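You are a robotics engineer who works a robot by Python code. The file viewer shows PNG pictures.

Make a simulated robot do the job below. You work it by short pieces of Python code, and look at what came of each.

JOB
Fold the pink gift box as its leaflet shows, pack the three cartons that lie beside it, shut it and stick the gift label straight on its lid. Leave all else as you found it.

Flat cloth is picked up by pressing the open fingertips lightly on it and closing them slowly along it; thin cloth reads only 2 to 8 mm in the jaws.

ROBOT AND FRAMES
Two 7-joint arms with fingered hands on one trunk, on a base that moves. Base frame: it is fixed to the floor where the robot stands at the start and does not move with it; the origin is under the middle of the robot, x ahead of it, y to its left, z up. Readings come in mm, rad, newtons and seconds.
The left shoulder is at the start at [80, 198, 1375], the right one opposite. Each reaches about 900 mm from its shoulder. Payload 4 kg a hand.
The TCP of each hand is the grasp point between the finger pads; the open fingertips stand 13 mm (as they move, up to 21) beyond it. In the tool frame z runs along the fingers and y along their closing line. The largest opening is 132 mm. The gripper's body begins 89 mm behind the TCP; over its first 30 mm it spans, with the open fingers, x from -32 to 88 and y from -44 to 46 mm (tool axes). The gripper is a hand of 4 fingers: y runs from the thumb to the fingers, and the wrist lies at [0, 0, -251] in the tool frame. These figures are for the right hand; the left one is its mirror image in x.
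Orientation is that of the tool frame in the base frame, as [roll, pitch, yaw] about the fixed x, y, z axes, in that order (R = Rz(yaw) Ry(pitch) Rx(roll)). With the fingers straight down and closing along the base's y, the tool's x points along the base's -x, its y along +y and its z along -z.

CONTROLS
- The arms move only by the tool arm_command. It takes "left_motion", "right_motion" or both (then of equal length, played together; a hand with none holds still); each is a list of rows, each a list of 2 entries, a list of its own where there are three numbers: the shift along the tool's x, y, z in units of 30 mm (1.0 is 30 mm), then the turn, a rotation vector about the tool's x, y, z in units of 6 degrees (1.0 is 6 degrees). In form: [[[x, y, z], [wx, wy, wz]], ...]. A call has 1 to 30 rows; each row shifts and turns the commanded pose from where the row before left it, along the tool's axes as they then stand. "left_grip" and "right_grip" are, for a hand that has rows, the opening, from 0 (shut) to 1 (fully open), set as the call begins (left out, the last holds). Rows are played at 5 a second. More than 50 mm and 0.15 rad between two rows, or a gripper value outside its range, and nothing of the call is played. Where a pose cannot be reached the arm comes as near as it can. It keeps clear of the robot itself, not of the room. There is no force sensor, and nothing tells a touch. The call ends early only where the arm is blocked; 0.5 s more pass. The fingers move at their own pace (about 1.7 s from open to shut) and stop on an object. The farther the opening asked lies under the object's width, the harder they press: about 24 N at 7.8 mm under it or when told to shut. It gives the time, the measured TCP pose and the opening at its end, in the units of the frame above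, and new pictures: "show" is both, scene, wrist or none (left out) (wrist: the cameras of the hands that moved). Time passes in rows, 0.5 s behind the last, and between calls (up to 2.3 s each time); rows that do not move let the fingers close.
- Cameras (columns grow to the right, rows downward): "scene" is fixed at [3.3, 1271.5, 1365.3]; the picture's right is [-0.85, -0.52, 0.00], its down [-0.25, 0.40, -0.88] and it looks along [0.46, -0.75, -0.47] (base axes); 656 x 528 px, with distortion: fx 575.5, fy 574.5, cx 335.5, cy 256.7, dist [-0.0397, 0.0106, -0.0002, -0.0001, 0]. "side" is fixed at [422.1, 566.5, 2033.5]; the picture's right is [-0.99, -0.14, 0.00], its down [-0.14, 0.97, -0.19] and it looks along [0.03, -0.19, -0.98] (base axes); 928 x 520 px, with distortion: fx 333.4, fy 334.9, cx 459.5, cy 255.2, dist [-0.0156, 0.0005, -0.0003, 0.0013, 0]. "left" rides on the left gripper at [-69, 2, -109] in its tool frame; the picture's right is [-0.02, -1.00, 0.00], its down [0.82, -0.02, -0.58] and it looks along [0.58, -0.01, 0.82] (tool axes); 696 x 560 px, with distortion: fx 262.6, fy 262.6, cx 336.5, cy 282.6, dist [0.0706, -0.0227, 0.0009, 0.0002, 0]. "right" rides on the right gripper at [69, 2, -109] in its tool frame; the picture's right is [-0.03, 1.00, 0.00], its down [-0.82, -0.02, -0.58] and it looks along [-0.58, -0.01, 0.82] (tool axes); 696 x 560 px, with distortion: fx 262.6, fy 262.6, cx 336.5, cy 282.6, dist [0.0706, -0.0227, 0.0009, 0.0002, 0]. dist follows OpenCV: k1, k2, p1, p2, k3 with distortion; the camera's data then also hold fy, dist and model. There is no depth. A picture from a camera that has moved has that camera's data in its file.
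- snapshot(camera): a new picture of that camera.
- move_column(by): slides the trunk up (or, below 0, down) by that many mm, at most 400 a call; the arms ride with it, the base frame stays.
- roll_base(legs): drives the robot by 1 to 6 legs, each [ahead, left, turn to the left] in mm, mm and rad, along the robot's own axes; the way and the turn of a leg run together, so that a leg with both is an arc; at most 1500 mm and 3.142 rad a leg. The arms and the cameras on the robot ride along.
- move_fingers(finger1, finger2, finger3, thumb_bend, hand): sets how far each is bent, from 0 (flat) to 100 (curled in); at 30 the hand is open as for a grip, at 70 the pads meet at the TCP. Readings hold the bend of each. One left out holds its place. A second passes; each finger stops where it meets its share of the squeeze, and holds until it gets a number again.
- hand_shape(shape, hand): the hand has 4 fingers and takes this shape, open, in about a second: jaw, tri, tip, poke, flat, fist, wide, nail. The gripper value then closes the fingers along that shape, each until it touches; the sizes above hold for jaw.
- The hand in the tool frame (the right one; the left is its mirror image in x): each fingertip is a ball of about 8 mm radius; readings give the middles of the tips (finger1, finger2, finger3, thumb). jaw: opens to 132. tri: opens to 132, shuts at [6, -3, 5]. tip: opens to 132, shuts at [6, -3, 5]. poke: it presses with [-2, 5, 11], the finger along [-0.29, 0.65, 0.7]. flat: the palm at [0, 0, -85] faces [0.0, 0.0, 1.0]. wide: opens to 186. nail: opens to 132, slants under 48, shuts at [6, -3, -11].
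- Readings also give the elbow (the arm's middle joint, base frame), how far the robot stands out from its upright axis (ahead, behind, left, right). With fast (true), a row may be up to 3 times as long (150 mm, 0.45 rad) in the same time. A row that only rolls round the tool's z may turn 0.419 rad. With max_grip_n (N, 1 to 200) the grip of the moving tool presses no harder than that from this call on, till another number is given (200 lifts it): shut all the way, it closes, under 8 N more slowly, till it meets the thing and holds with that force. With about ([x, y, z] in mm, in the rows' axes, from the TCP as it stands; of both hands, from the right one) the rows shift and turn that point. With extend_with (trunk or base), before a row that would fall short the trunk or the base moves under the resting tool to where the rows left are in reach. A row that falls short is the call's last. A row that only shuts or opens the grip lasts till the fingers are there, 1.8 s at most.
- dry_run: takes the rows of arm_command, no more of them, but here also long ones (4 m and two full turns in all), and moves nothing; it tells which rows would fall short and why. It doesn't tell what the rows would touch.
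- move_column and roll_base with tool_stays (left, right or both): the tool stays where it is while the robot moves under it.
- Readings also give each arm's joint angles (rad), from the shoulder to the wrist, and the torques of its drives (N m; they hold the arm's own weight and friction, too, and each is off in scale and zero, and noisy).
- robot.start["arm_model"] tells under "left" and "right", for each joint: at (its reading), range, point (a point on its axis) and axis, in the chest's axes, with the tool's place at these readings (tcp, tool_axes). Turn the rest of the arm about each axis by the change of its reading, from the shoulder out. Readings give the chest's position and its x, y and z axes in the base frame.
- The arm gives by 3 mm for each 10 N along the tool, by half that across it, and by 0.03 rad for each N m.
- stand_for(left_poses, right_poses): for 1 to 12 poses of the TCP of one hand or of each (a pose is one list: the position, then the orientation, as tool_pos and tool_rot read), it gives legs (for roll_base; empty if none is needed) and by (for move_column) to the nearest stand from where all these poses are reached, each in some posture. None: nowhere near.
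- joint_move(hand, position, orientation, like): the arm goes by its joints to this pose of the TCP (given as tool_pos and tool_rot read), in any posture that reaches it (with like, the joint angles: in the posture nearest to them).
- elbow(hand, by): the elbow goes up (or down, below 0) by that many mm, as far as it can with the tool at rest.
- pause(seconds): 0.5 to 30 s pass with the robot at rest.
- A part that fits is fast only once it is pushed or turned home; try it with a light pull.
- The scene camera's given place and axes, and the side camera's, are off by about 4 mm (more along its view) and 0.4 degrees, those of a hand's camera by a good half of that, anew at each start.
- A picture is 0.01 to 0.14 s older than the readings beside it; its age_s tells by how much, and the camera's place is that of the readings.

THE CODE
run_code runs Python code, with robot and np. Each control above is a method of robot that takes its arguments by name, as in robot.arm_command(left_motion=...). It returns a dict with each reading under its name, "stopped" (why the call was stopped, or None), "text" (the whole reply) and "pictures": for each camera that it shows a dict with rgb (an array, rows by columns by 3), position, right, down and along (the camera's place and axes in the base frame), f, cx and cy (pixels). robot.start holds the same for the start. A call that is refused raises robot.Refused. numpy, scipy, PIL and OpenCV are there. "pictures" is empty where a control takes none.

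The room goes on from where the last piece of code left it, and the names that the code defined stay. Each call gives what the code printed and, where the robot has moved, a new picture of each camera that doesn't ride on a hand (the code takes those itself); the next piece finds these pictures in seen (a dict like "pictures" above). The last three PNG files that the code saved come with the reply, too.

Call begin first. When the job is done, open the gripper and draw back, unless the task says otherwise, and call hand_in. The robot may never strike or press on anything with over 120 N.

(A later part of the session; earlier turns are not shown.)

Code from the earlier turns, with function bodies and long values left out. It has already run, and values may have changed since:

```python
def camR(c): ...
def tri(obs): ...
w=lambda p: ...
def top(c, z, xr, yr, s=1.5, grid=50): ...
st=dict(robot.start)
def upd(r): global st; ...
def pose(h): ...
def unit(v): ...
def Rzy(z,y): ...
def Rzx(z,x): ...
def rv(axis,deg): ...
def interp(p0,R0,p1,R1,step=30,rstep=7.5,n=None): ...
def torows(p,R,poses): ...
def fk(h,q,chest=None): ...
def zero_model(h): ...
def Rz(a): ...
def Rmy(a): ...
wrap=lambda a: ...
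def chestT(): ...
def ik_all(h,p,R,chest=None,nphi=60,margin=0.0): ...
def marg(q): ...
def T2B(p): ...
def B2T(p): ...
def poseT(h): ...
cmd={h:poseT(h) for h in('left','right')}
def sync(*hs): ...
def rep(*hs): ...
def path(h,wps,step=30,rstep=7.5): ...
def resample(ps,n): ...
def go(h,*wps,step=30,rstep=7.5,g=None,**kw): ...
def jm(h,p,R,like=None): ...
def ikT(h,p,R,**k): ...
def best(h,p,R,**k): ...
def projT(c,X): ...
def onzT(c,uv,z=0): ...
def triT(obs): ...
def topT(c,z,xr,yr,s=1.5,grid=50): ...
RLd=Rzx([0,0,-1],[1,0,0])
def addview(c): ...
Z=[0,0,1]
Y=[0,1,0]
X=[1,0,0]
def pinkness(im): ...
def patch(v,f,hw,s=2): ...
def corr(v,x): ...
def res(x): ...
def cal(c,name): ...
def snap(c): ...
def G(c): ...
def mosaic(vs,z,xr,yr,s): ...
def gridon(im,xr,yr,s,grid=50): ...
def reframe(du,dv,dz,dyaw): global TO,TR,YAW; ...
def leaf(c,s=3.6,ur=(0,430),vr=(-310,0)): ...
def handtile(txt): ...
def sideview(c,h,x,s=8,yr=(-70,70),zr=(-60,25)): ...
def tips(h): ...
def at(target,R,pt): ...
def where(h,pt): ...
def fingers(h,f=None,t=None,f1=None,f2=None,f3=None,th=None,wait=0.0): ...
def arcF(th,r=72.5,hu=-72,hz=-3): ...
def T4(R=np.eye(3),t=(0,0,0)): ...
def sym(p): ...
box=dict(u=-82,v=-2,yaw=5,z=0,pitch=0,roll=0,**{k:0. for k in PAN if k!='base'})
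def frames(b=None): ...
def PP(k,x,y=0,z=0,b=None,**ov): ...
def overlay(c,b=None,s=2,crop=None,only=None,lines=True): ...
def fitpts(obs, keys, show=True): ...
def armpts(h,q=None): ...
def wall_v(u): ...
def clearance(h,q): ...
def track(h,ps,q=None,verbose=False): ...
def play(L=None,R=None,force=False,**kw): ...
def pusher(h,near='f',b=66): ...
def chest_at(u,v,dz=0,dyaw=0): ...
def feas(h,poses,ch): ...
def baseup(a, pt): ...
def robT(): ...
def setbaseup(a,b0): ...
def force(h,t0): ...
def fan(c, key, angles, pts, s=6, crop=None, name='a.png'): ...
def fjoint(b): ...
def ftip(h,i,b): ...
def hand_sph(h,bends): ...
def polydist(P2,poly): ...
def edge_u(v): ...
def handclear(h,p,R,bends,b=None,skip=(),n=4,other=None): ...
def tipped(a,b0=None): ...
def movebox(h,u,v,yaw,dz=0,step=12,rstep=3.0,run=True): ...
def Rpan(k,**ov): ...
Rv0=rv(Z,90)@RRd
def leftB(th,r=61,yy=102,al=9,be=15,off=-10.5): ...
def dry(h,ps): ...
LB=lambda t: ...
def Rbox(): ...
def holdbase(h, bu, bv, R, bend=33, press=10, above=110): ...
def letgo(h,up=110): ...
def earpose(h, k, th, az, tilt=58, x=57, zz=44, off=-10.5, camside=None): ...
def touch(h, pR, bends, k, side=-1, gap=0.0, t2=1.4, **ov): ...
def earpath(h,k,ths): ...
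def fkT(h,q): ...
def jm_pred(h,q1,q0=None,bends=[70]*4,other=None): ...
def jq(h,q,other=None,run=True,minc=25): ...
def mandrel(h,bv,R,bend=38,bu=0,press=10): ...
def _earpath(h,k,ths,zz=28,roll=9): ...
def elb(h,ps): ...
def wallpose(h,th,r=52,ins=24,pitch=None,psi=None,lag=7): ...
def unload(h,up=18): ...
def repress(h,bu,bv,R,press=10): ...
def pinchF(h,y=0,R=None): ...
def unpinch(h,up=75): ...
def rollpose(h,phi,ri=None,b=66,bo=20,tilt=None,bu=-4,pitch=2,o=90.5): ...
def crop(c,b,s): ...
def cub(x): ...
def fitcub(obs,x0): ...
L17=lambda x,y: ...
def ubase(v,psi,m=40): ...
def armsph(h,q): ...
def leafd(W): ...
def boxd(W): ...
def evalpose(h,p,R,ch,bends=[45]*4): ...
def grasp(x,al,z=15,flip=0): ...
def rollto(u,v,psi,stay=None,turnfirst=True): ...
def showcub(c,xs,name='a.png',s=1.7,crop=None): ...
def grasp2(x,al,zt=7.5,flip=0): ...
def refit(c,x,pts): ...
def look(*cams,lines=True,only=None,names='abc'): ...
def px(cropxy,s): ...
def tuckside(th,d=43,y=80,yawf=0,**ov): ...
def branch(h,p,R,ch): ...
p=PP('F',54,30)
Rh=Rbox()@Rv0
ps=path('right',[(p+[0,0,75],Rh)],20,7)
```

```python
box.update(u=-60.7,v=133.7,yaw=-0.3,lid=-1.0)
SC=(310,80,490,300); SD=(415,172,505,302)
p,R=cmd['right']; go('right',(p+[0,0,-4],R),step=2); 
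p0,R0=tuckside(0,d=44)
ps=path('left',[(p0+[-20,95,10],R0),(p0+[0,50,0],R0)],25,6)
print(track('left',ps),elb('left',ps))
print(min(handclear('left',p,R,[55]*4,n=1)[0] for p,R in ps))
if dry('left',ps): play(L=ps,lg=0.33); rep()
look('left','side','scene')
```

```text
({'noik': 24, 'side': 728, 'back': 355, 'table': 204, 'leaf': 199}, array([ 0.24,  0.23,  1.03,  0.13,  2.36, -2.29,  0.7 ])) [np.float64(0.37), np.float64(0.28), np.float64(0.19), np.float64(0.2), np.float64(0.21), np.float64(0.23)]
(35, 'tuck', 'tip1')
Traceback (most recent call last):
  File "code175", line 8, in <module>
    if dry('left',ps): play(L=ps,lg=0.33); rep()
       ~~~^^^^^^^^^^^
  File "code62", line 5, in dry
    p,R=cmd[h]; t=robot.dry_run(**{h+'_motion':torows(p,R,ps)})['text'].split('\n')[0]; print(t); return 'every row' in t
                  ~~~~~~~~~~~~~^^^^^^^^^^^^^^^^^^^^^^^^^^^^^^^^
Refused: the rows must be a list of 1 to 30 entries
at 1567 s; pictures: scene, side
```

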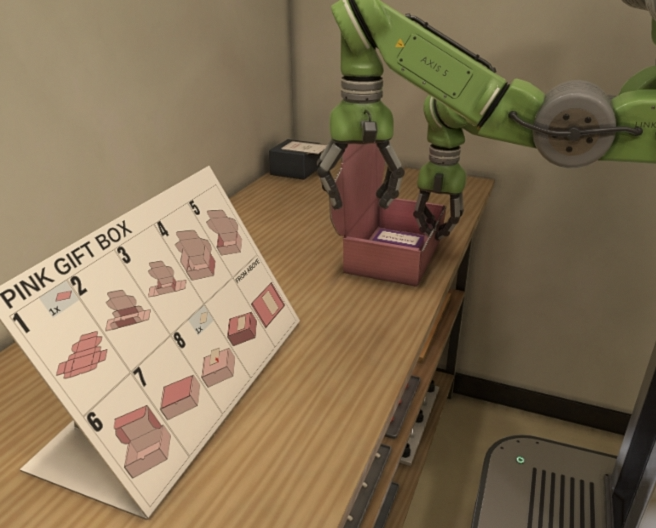

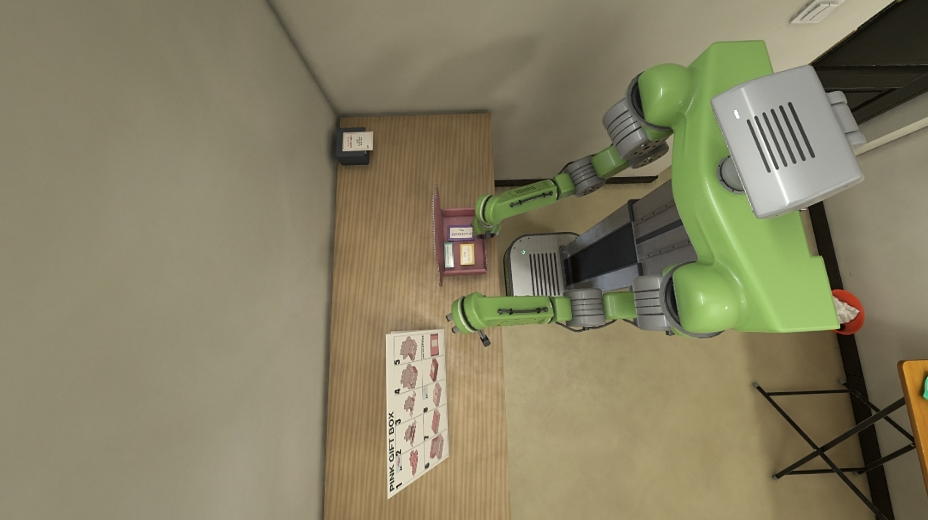

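```python
Ra=rv(X,-45)@RLd
print(Ra.round(2), R0.round(2))
ps=path('left',[([-50,380,215],Ra),(p0+[-25,100,0],R0),(p0+[0,50,0],R0)],28,7.5)
print(len(ps),track('left',ps),elb('left',ps))
print(min(handclear('left',p,R,[55]*4,n=1)[0] for p,R in ps))
print(robot.dry_run(left_motion=torows(*cmd['left'],ps[:30]))['text'][:400])
```

```text
[[ 1.    0.    0.  ]
 [ 0.   -0.71 -0.71]
 [ 0.    0.71 -0.71]] [[-0.06  1.   -0.01]
 [ 0.   -0.01 -1.  ]
 [-1.   -0.06 -0.  ]]
27 ({'noik': 18, 'side': 712, 'back': 355, 'table': 204, 'leaf': 199}, array([ 0.24,  0.23,  1.03,  0.13,  2.36, -2.29,  0.7 ])) [np.float64(-0.18), np.float64(-0.18), np.float64(-0.19), np.float64(-0.2), np.float64(-0.21), np.float64(-0.15), np.float64(-0.08), np.float64(0.01), np.float64(0.07), np.float64(0.12), np.float64(0.18), np.float64(0.21), np.float64(0.26), np.float64(0.26), np.float64(0.25), np.float64(0.23), np.float64(0.2), np.float64(0.16), np.float64(0.18), np.float64(0.22)]
(35, 'tuck', 'tip1')
left hand would fall short: row 1, 3, 17, 18, 19, 21 (row 1: joint 3, 6 at its end (1 is at the shoulder); short by 1.0 mm and 0.07 rad; another posture of the arm reaches the last pose; with extend_with the robot looks for a place from which the rows are in reach)
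left fingertips at the last pose, as now bent (base frame): [[550.0, 439.0, 1082.0], [547.0, 439.0, 1046.0], [477.0, 425.0, 1050.0], [
at 1567 s; pictures: scene, side
```

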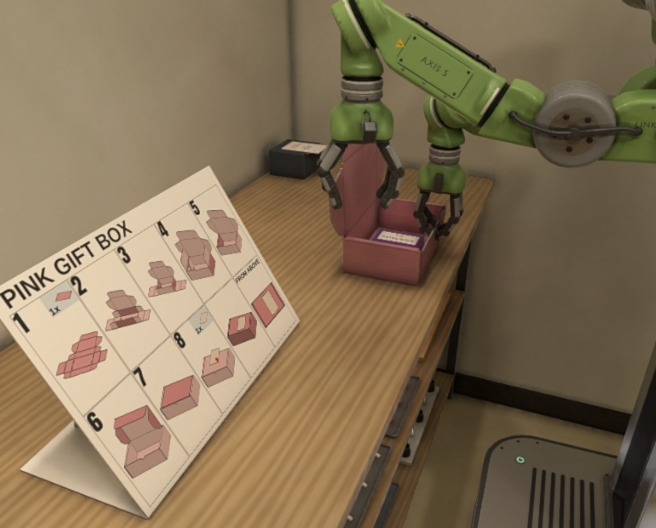

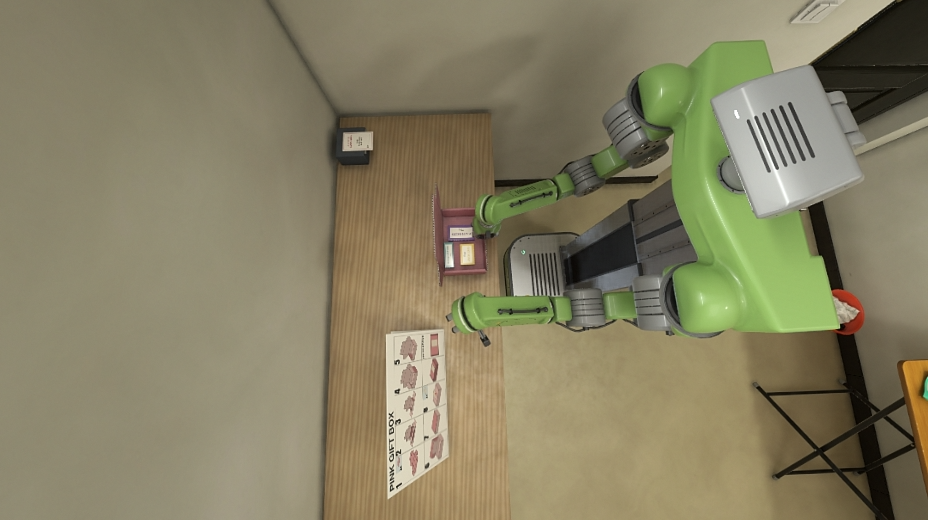

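```python
def best(h,ps):
    out=[]
    for p,R in ps:
        Q=ikT(h,p,R,nphi=30,margin=-0.02); Q=Q[Q[:,5]<0] if len(Q) else Q
        out.append(round(float(marg(Q).max()),2) if len(Q) else None)
    return out
Rc=cmd['left'][1]
Ra=rv(Z,25)@rv(X,-45)@rv(Z,-25)@RLd
ps=path('left',[([-50,390,185],rv(Y,-6)@Rc),([-30,360,200],Ra),(p0+[-15,95,-10],rv(Z,15)@R0),(p0+[0,50,0],R0)],28,7.5)
print(len(ps),track('left',ps),best('left',ps))
print(min(handclear('left',p,R,[55]*4,n=1)[0] for p,R in ps))
print(robot.dry_run(left_motion=torows(*cmd['left'],ps[:30]))['text'][:400])
```

```text
32 ({'side': 696, 'back': 355, 'table': 199, 'leaf': 199}, array([ 0.24,  0.23,  1.03,  0.13,  2.36, -2.29,  0.7 ])) [0.13, 0.26, 0.25, 0.23, 0.21, 0.21, 0.22, 0.24, 0.27, 0.32, 0.38, 0.44, 0.51, 0.47, 0.49, 0.43, 0.42, 0.43, 0.39, 0.45, 0.43, 0.42, 0.48, 0.49, 0.51, 0.55, 0.59, 0.57, 0.57, 0.59, 0.53, 0.46]
(35, 'tuck', 'tip1')
every row is in reach
left fingertips at the last pose, as now bent (base frame): [[524.0, 490.0, 1072.0], [522.0, 489.0, 1036.0], [457.0, 457.0, 1040.0], [459.0, 458.0, 1076.0]]
at 1567 s; pictures: scene, side
```

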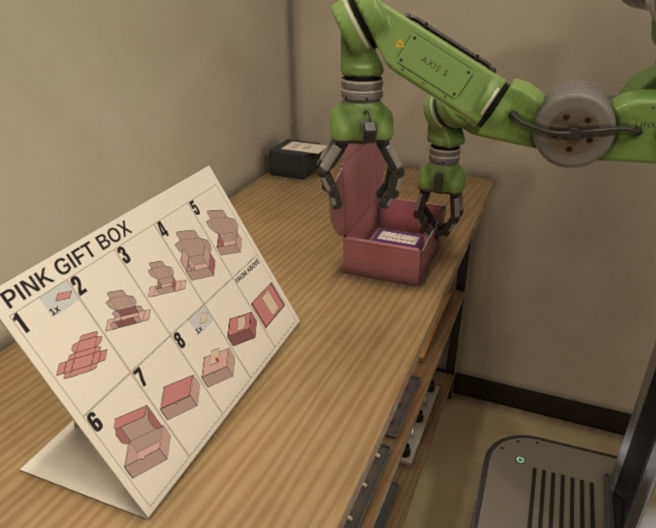

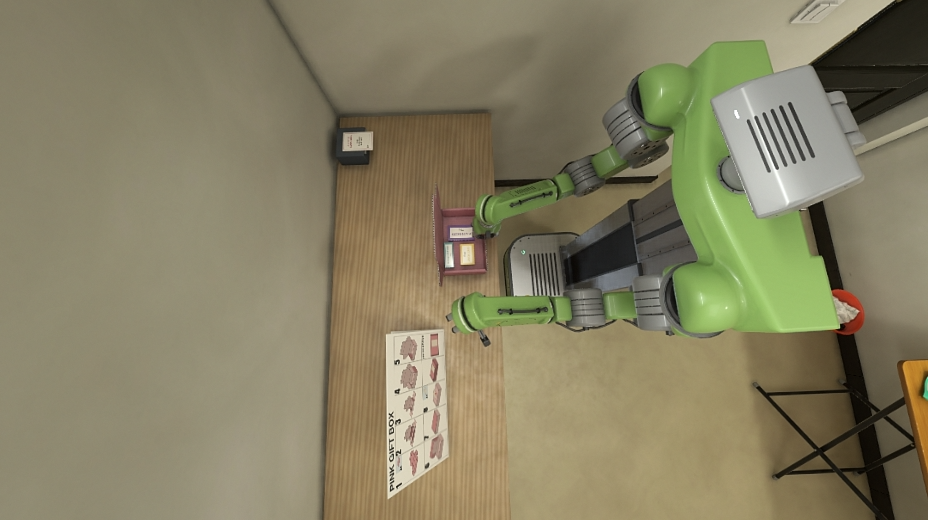

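```python
play(L=ps,lg=0.33); rep()
look('left','side','scene')
```

```text
left p [ 28.7 266.4 263.9] err [-0.1 -1.9  0.3] [-0.2  0.2  0. ] q [ 0.24  0.22  1.13  0.04  2.36 -2.29  0.7 ] w 43.3 [57.0, 57.0, 57.0, 57.0]
right p [-137.4  105.7   53.4] err [0.8 0.7 3.4] [ 0.3 -0.1  0.2] q [-0.3  -0.69  1.37  1.08  0.77 -2.19 -2.07] w 1.0 [71.0, 71.0, 71.0, 69.0]
at 1575 s; pictures: scene, side, a.png, b.png, c.png
```

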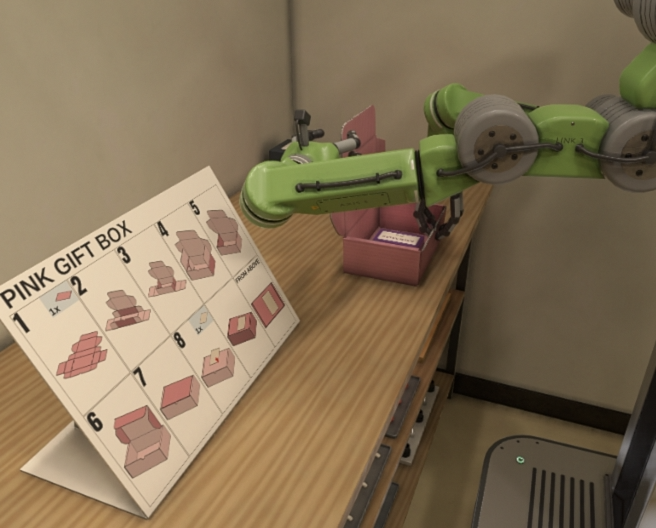

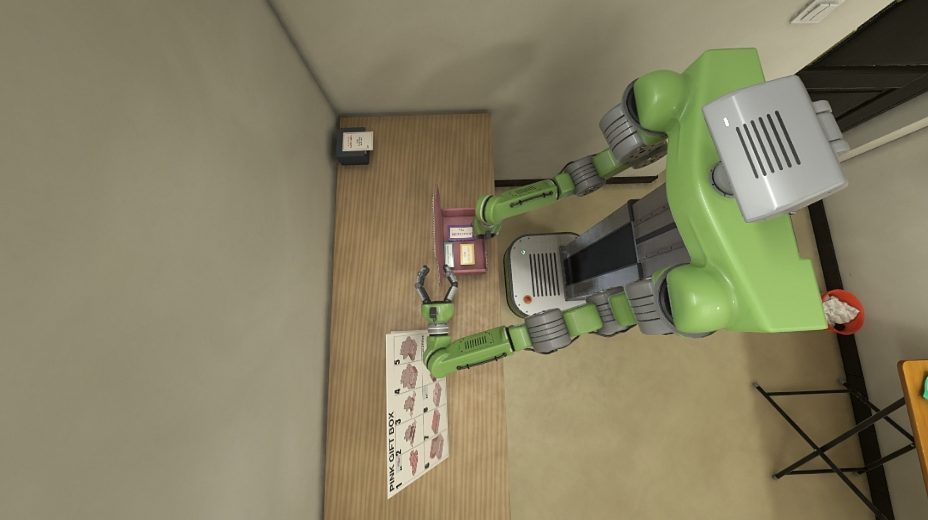

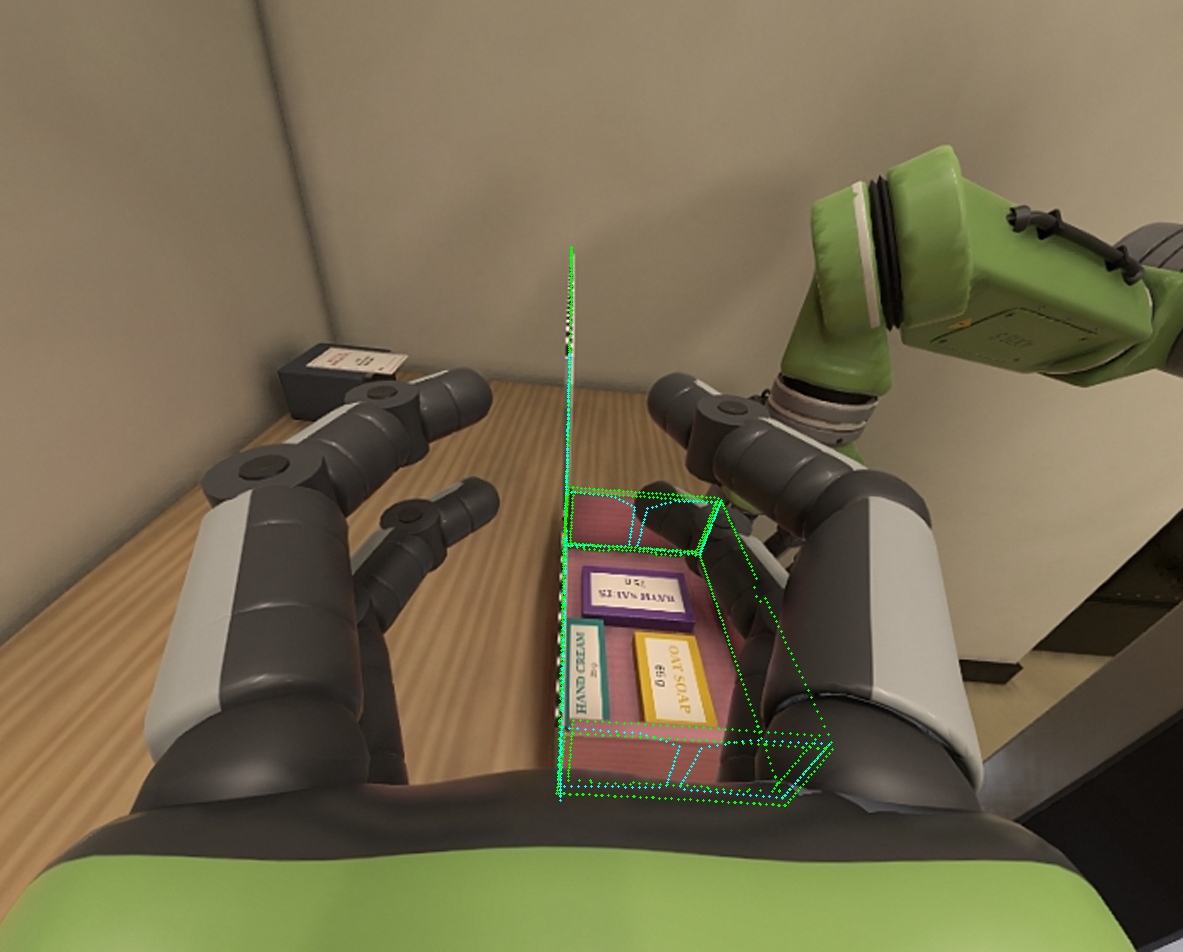

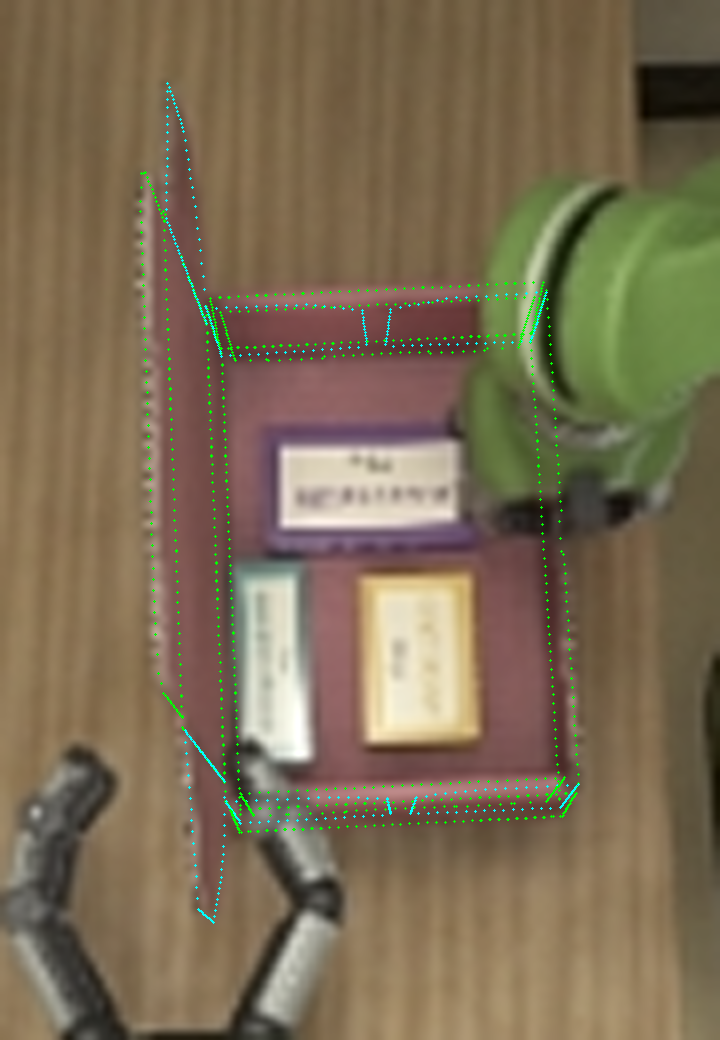

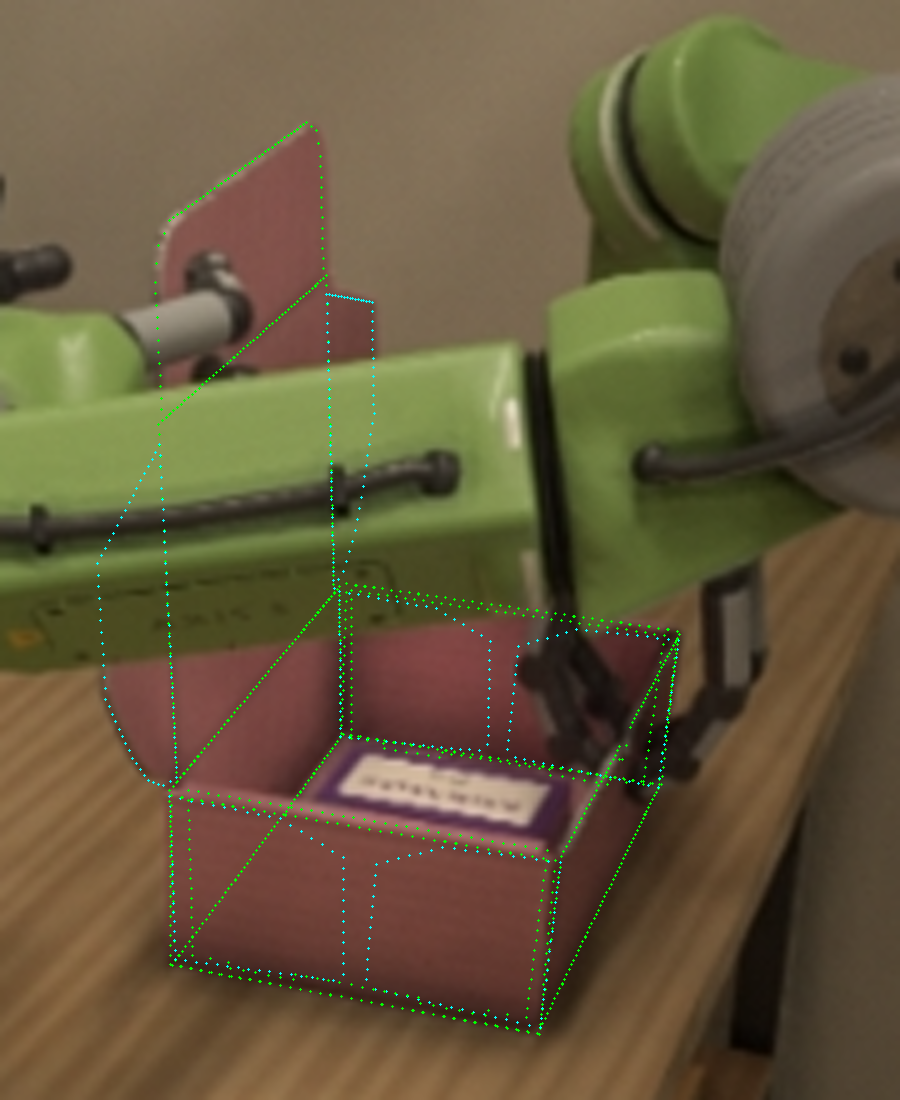

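```python
p0,R0=tuckside(0,d=44,y=78)
go('left',(p0,R0),step=10)
play(L=[(p0,R0)],lg=0,max_grip_n=200); rep('left')
ps=[tuckside(th,d=44,y=78,lid=-1+6*min(1,th/25)) for th in np.arange(3,46,3)]
play(L=ps); rep()
box.update(tuck=45,lid=5)
look('left','side','scene')
```

```text
left p [ 28.7 213.7 263.9] err [-0.1 -2.6  0.3] [-0.1  0.1  0. ] q [ 0.14  0.14  1.17  0.12  2.28 -2.12  0.64] w 0.0 [70.0, 70.0, 71.0, 70.0]
left p [-22.2 213.9 251.9] err [-0.7 -2.6  2.4] [-0.3  0.3 -0.3] q [ 0.15 -0.15  1.21  0.45  2.31 -2.15 -0.14] w 0.0 [70.0, 71.0, 71.0, 70.0]
right p [-137.3  105.7   53.4] err [0.9 0.7 3.4] [ 0.3 -0.4  0.4] q [-0.31 -0.7   1.38  1.07  0.76 -2.17 -2.08] w 1.0 [71.0, 71.0, 70.0, 69.0]
at 1582 s; pictures: scene, side, a.png, b.png, c.png
```

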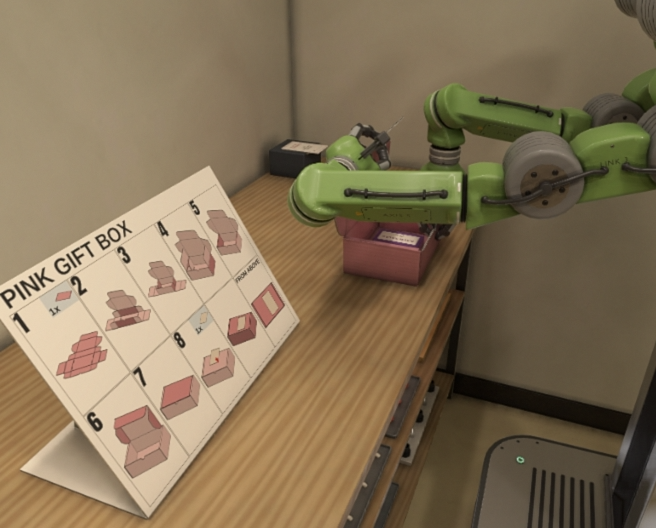

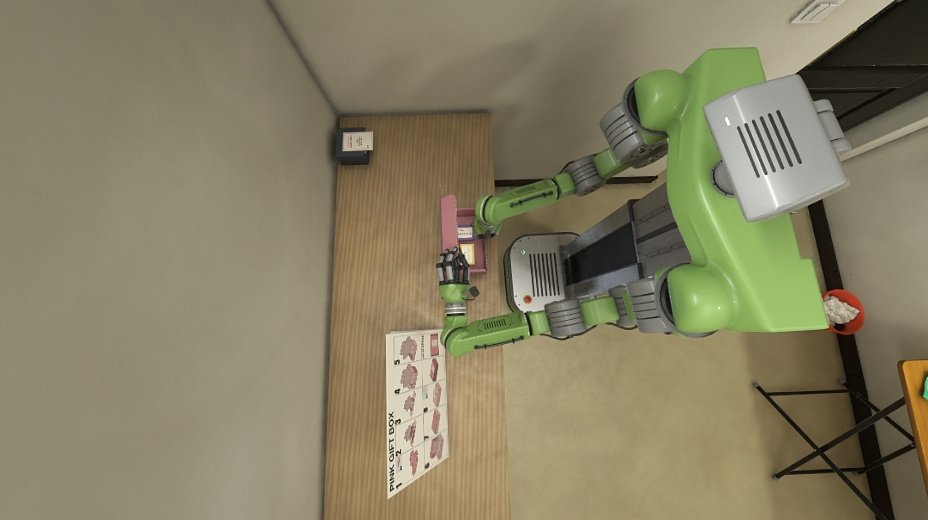

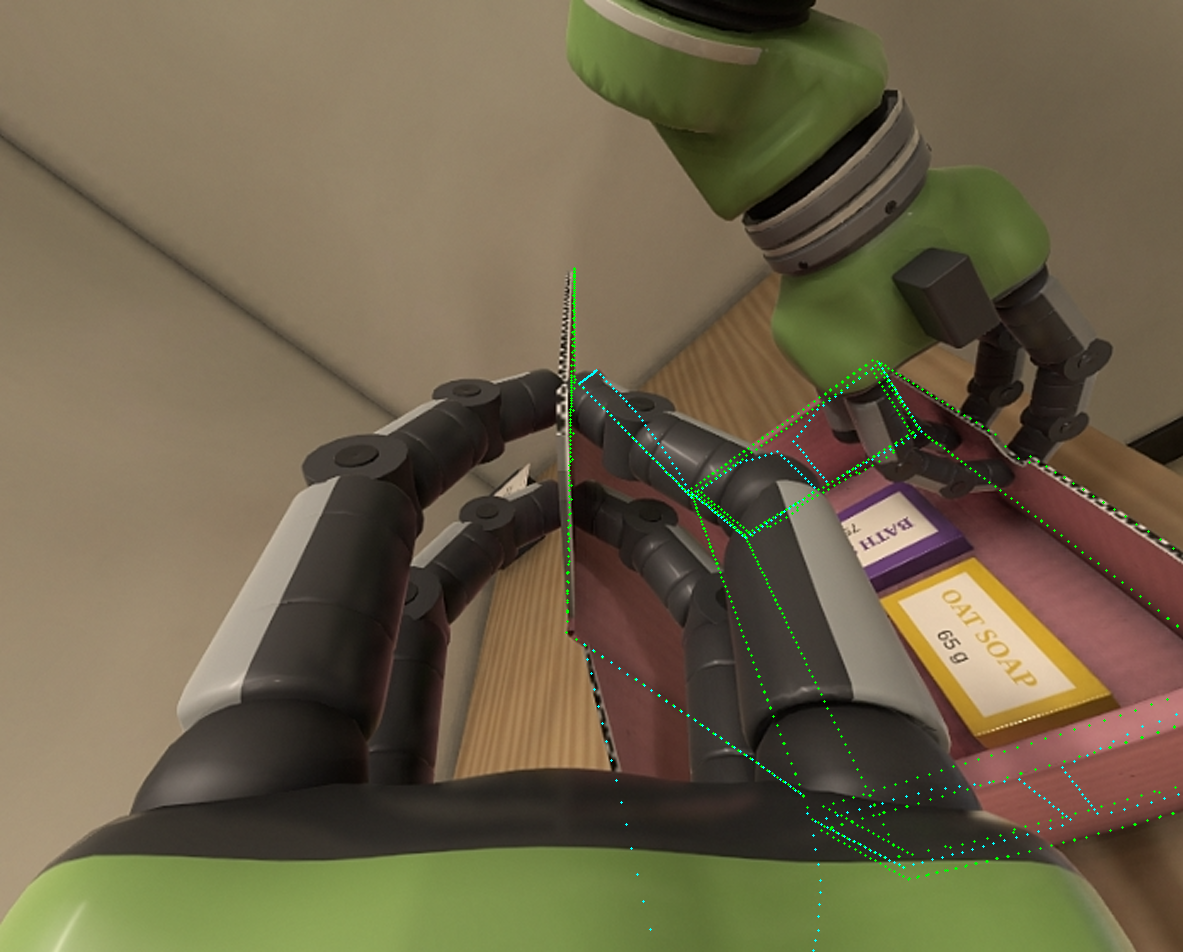

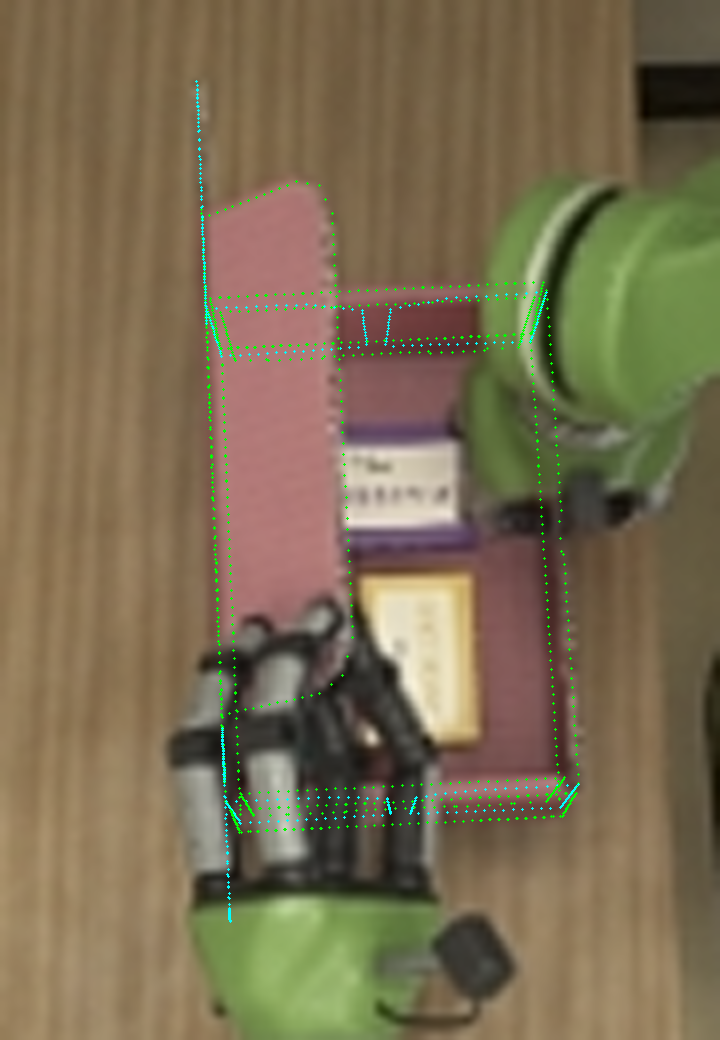

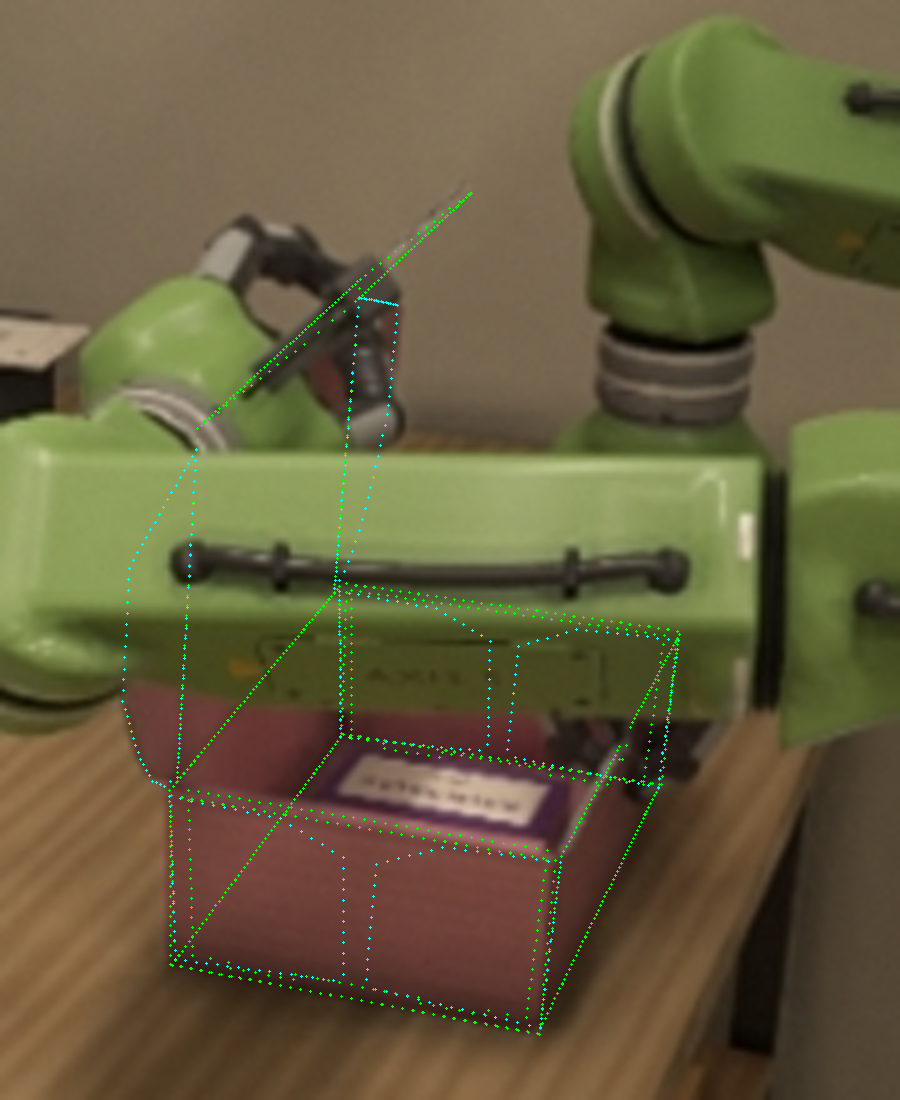

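```python
for th in (70,90,108):
    b=dict(box); b['tuck']=th
    print(th,handclear('left',*tuckside(th,d=44,y=78),[70]*4,b=b,skip=['tuck'],other=(*cmd['right'],[70]*4)))
ps=[tuckside(th,d=44,y=78) for th in np.arange(48,109,3)]
play(L=ps); rep(); t_t=st['time_s']
box.update(tuck=108)
look('left','side','right')
```

```text
70 [(19, 'lid', 'tip1'), (21, 'dL', 'palm'), (81, 'other:wrist', 'tip0'), (102, 'sL', 'f2l1')]
90 [(12, 'dL', 'palm'), (17, 'lid', 'f2l1'), (83, 'other:wrist', 'tip0'), (90, 'sL', 'f3l1')]
108 [(2, 'dL', 'f2l0'), (6, 'lid', 'f2l1'), (74, 'oL', 'f3l1'), (74, 'sL', 'f3l1')]
left p [-29.6 213.4 205.1] err [ 0.6 -3.1  0.7] [-0.3  0.2 -0.4] q [ 0.15 -0.09  0.92  0.65  2.31 -2.16 -1.26] w 0.0 [70.0, 71.0, 71.0, 70.0]
right p [-137.4  105.7   53.3] err [0.8 0.7 3.3] [ 0.2 -0.4  0.4] q [-0.31 -0.7   1.38  1.07  0.76 -2.17 -2.08] w 1.0 [71.0, 72.0, 70.0, 69.0]
at 1587 s; pictures: scene, side, a.png, b.png, c.png
```

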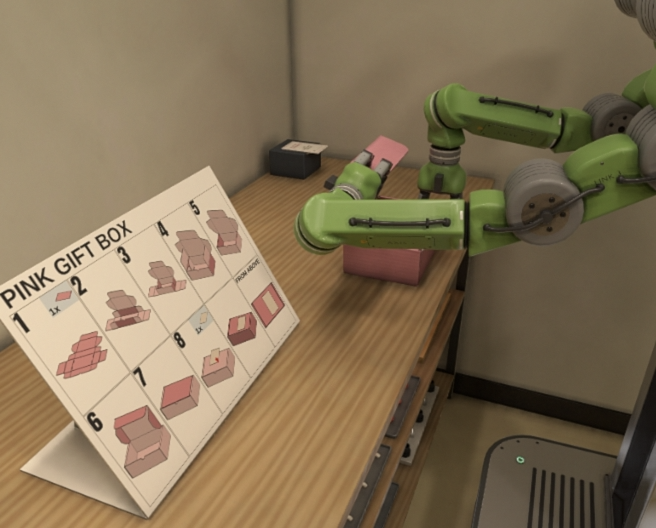

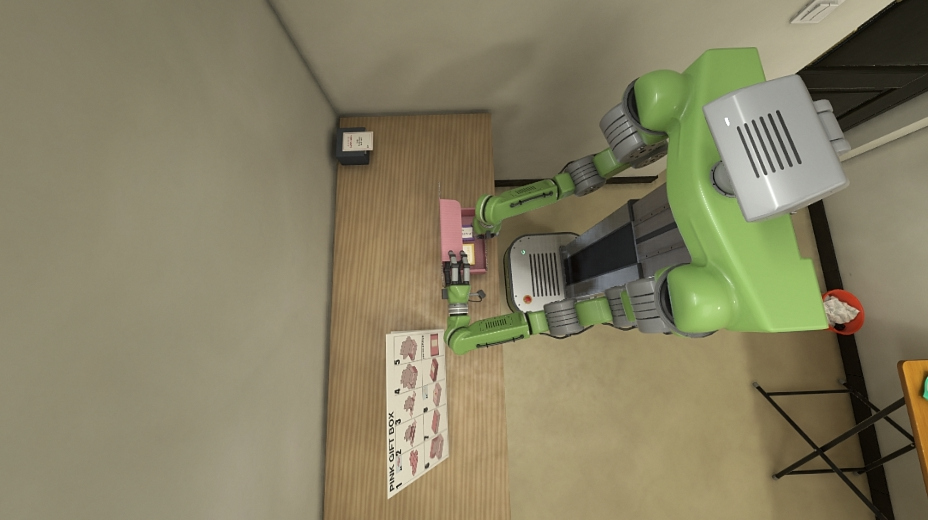

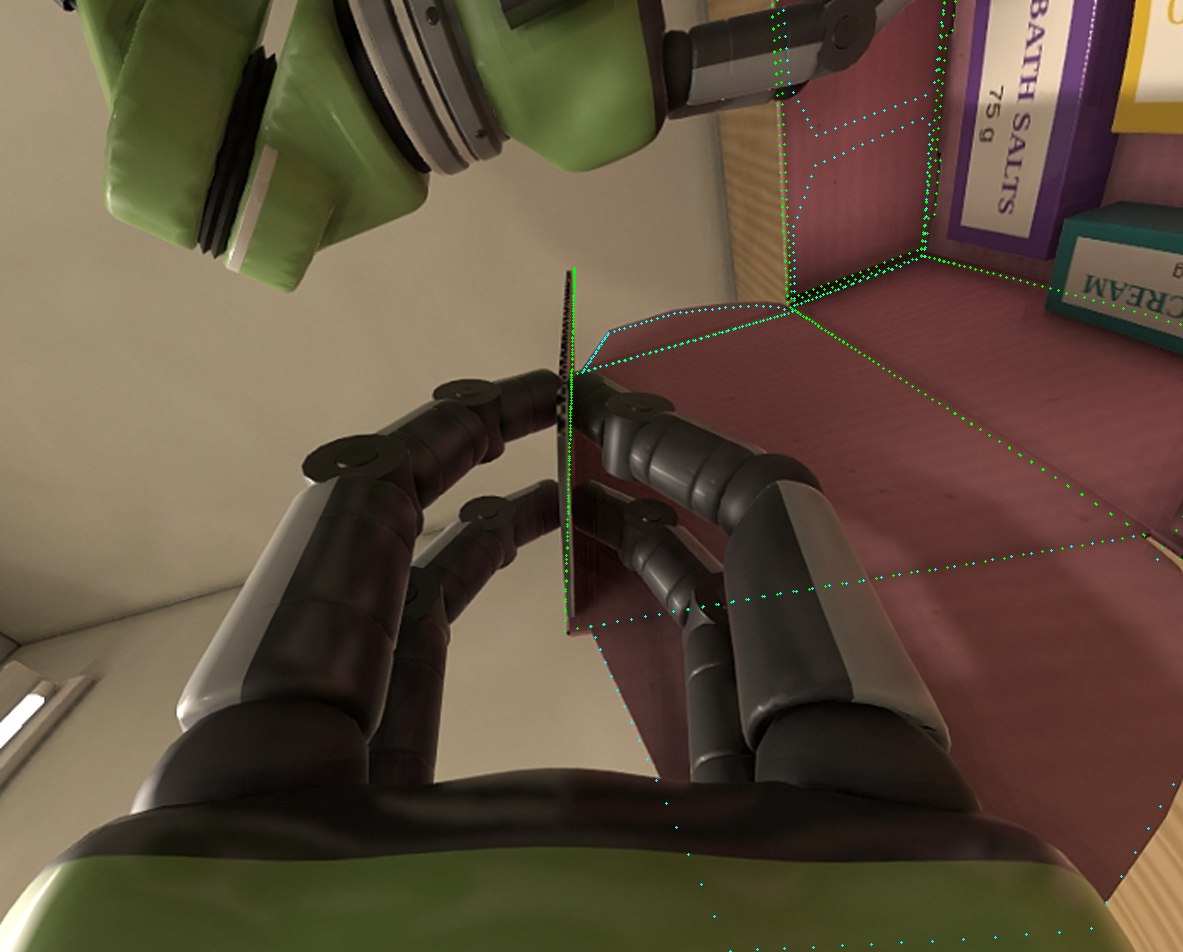

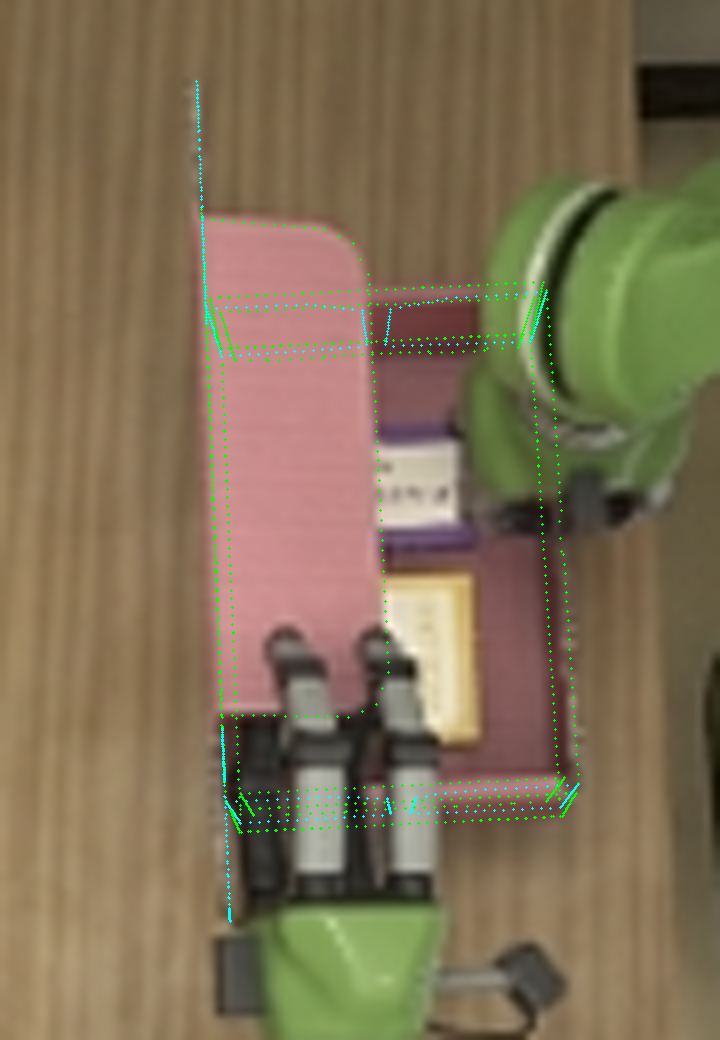

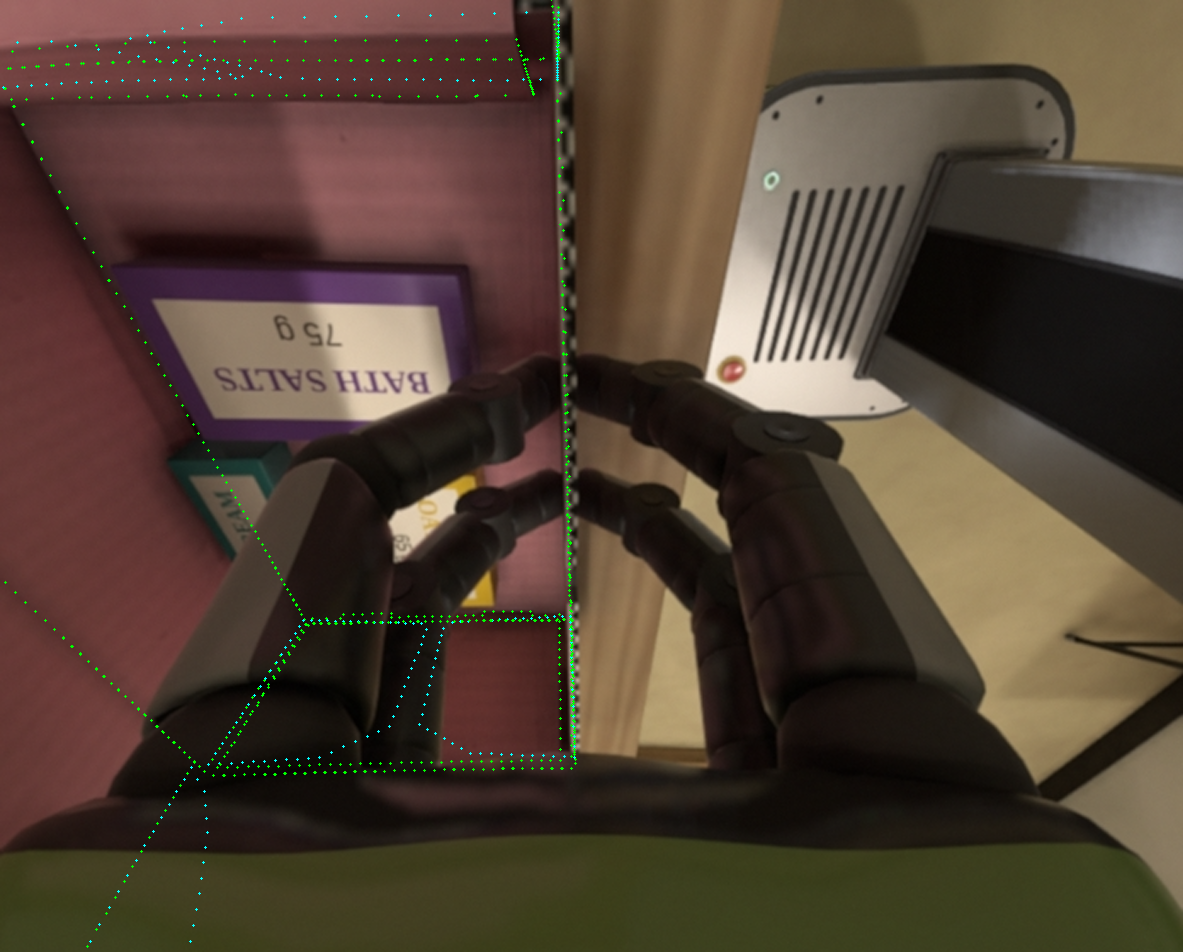

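```python
upd(robot.pause(seconds=8))
ps=[tuckside(th,d=44,y=78,lid=5-4*(108-th)/30) for th in np.arange(105,77,-3)]
play(L=ps); print(st['time_s']-t_t)
play(L=[cmd['left']],lg=0.33); upd(robot.pause(seconds=0.6)); rep('left')
box.update(tuck=78,lid=1)
look('left','side','scene')
```

```text
10.399999999999864
left p [-20.1 213.9 230.9] err [ 1.6 -2.6  0.7] [-0.4 -0.  -0.2] q [ 0.15 -0.1   1.04  0.57  2.32 -2.15 -0.65] w 43.1 [57.0, 57.0, 57.0, 57.0]
at 1600 s; pictures: scene, side, a.png, b.png, c.png
```

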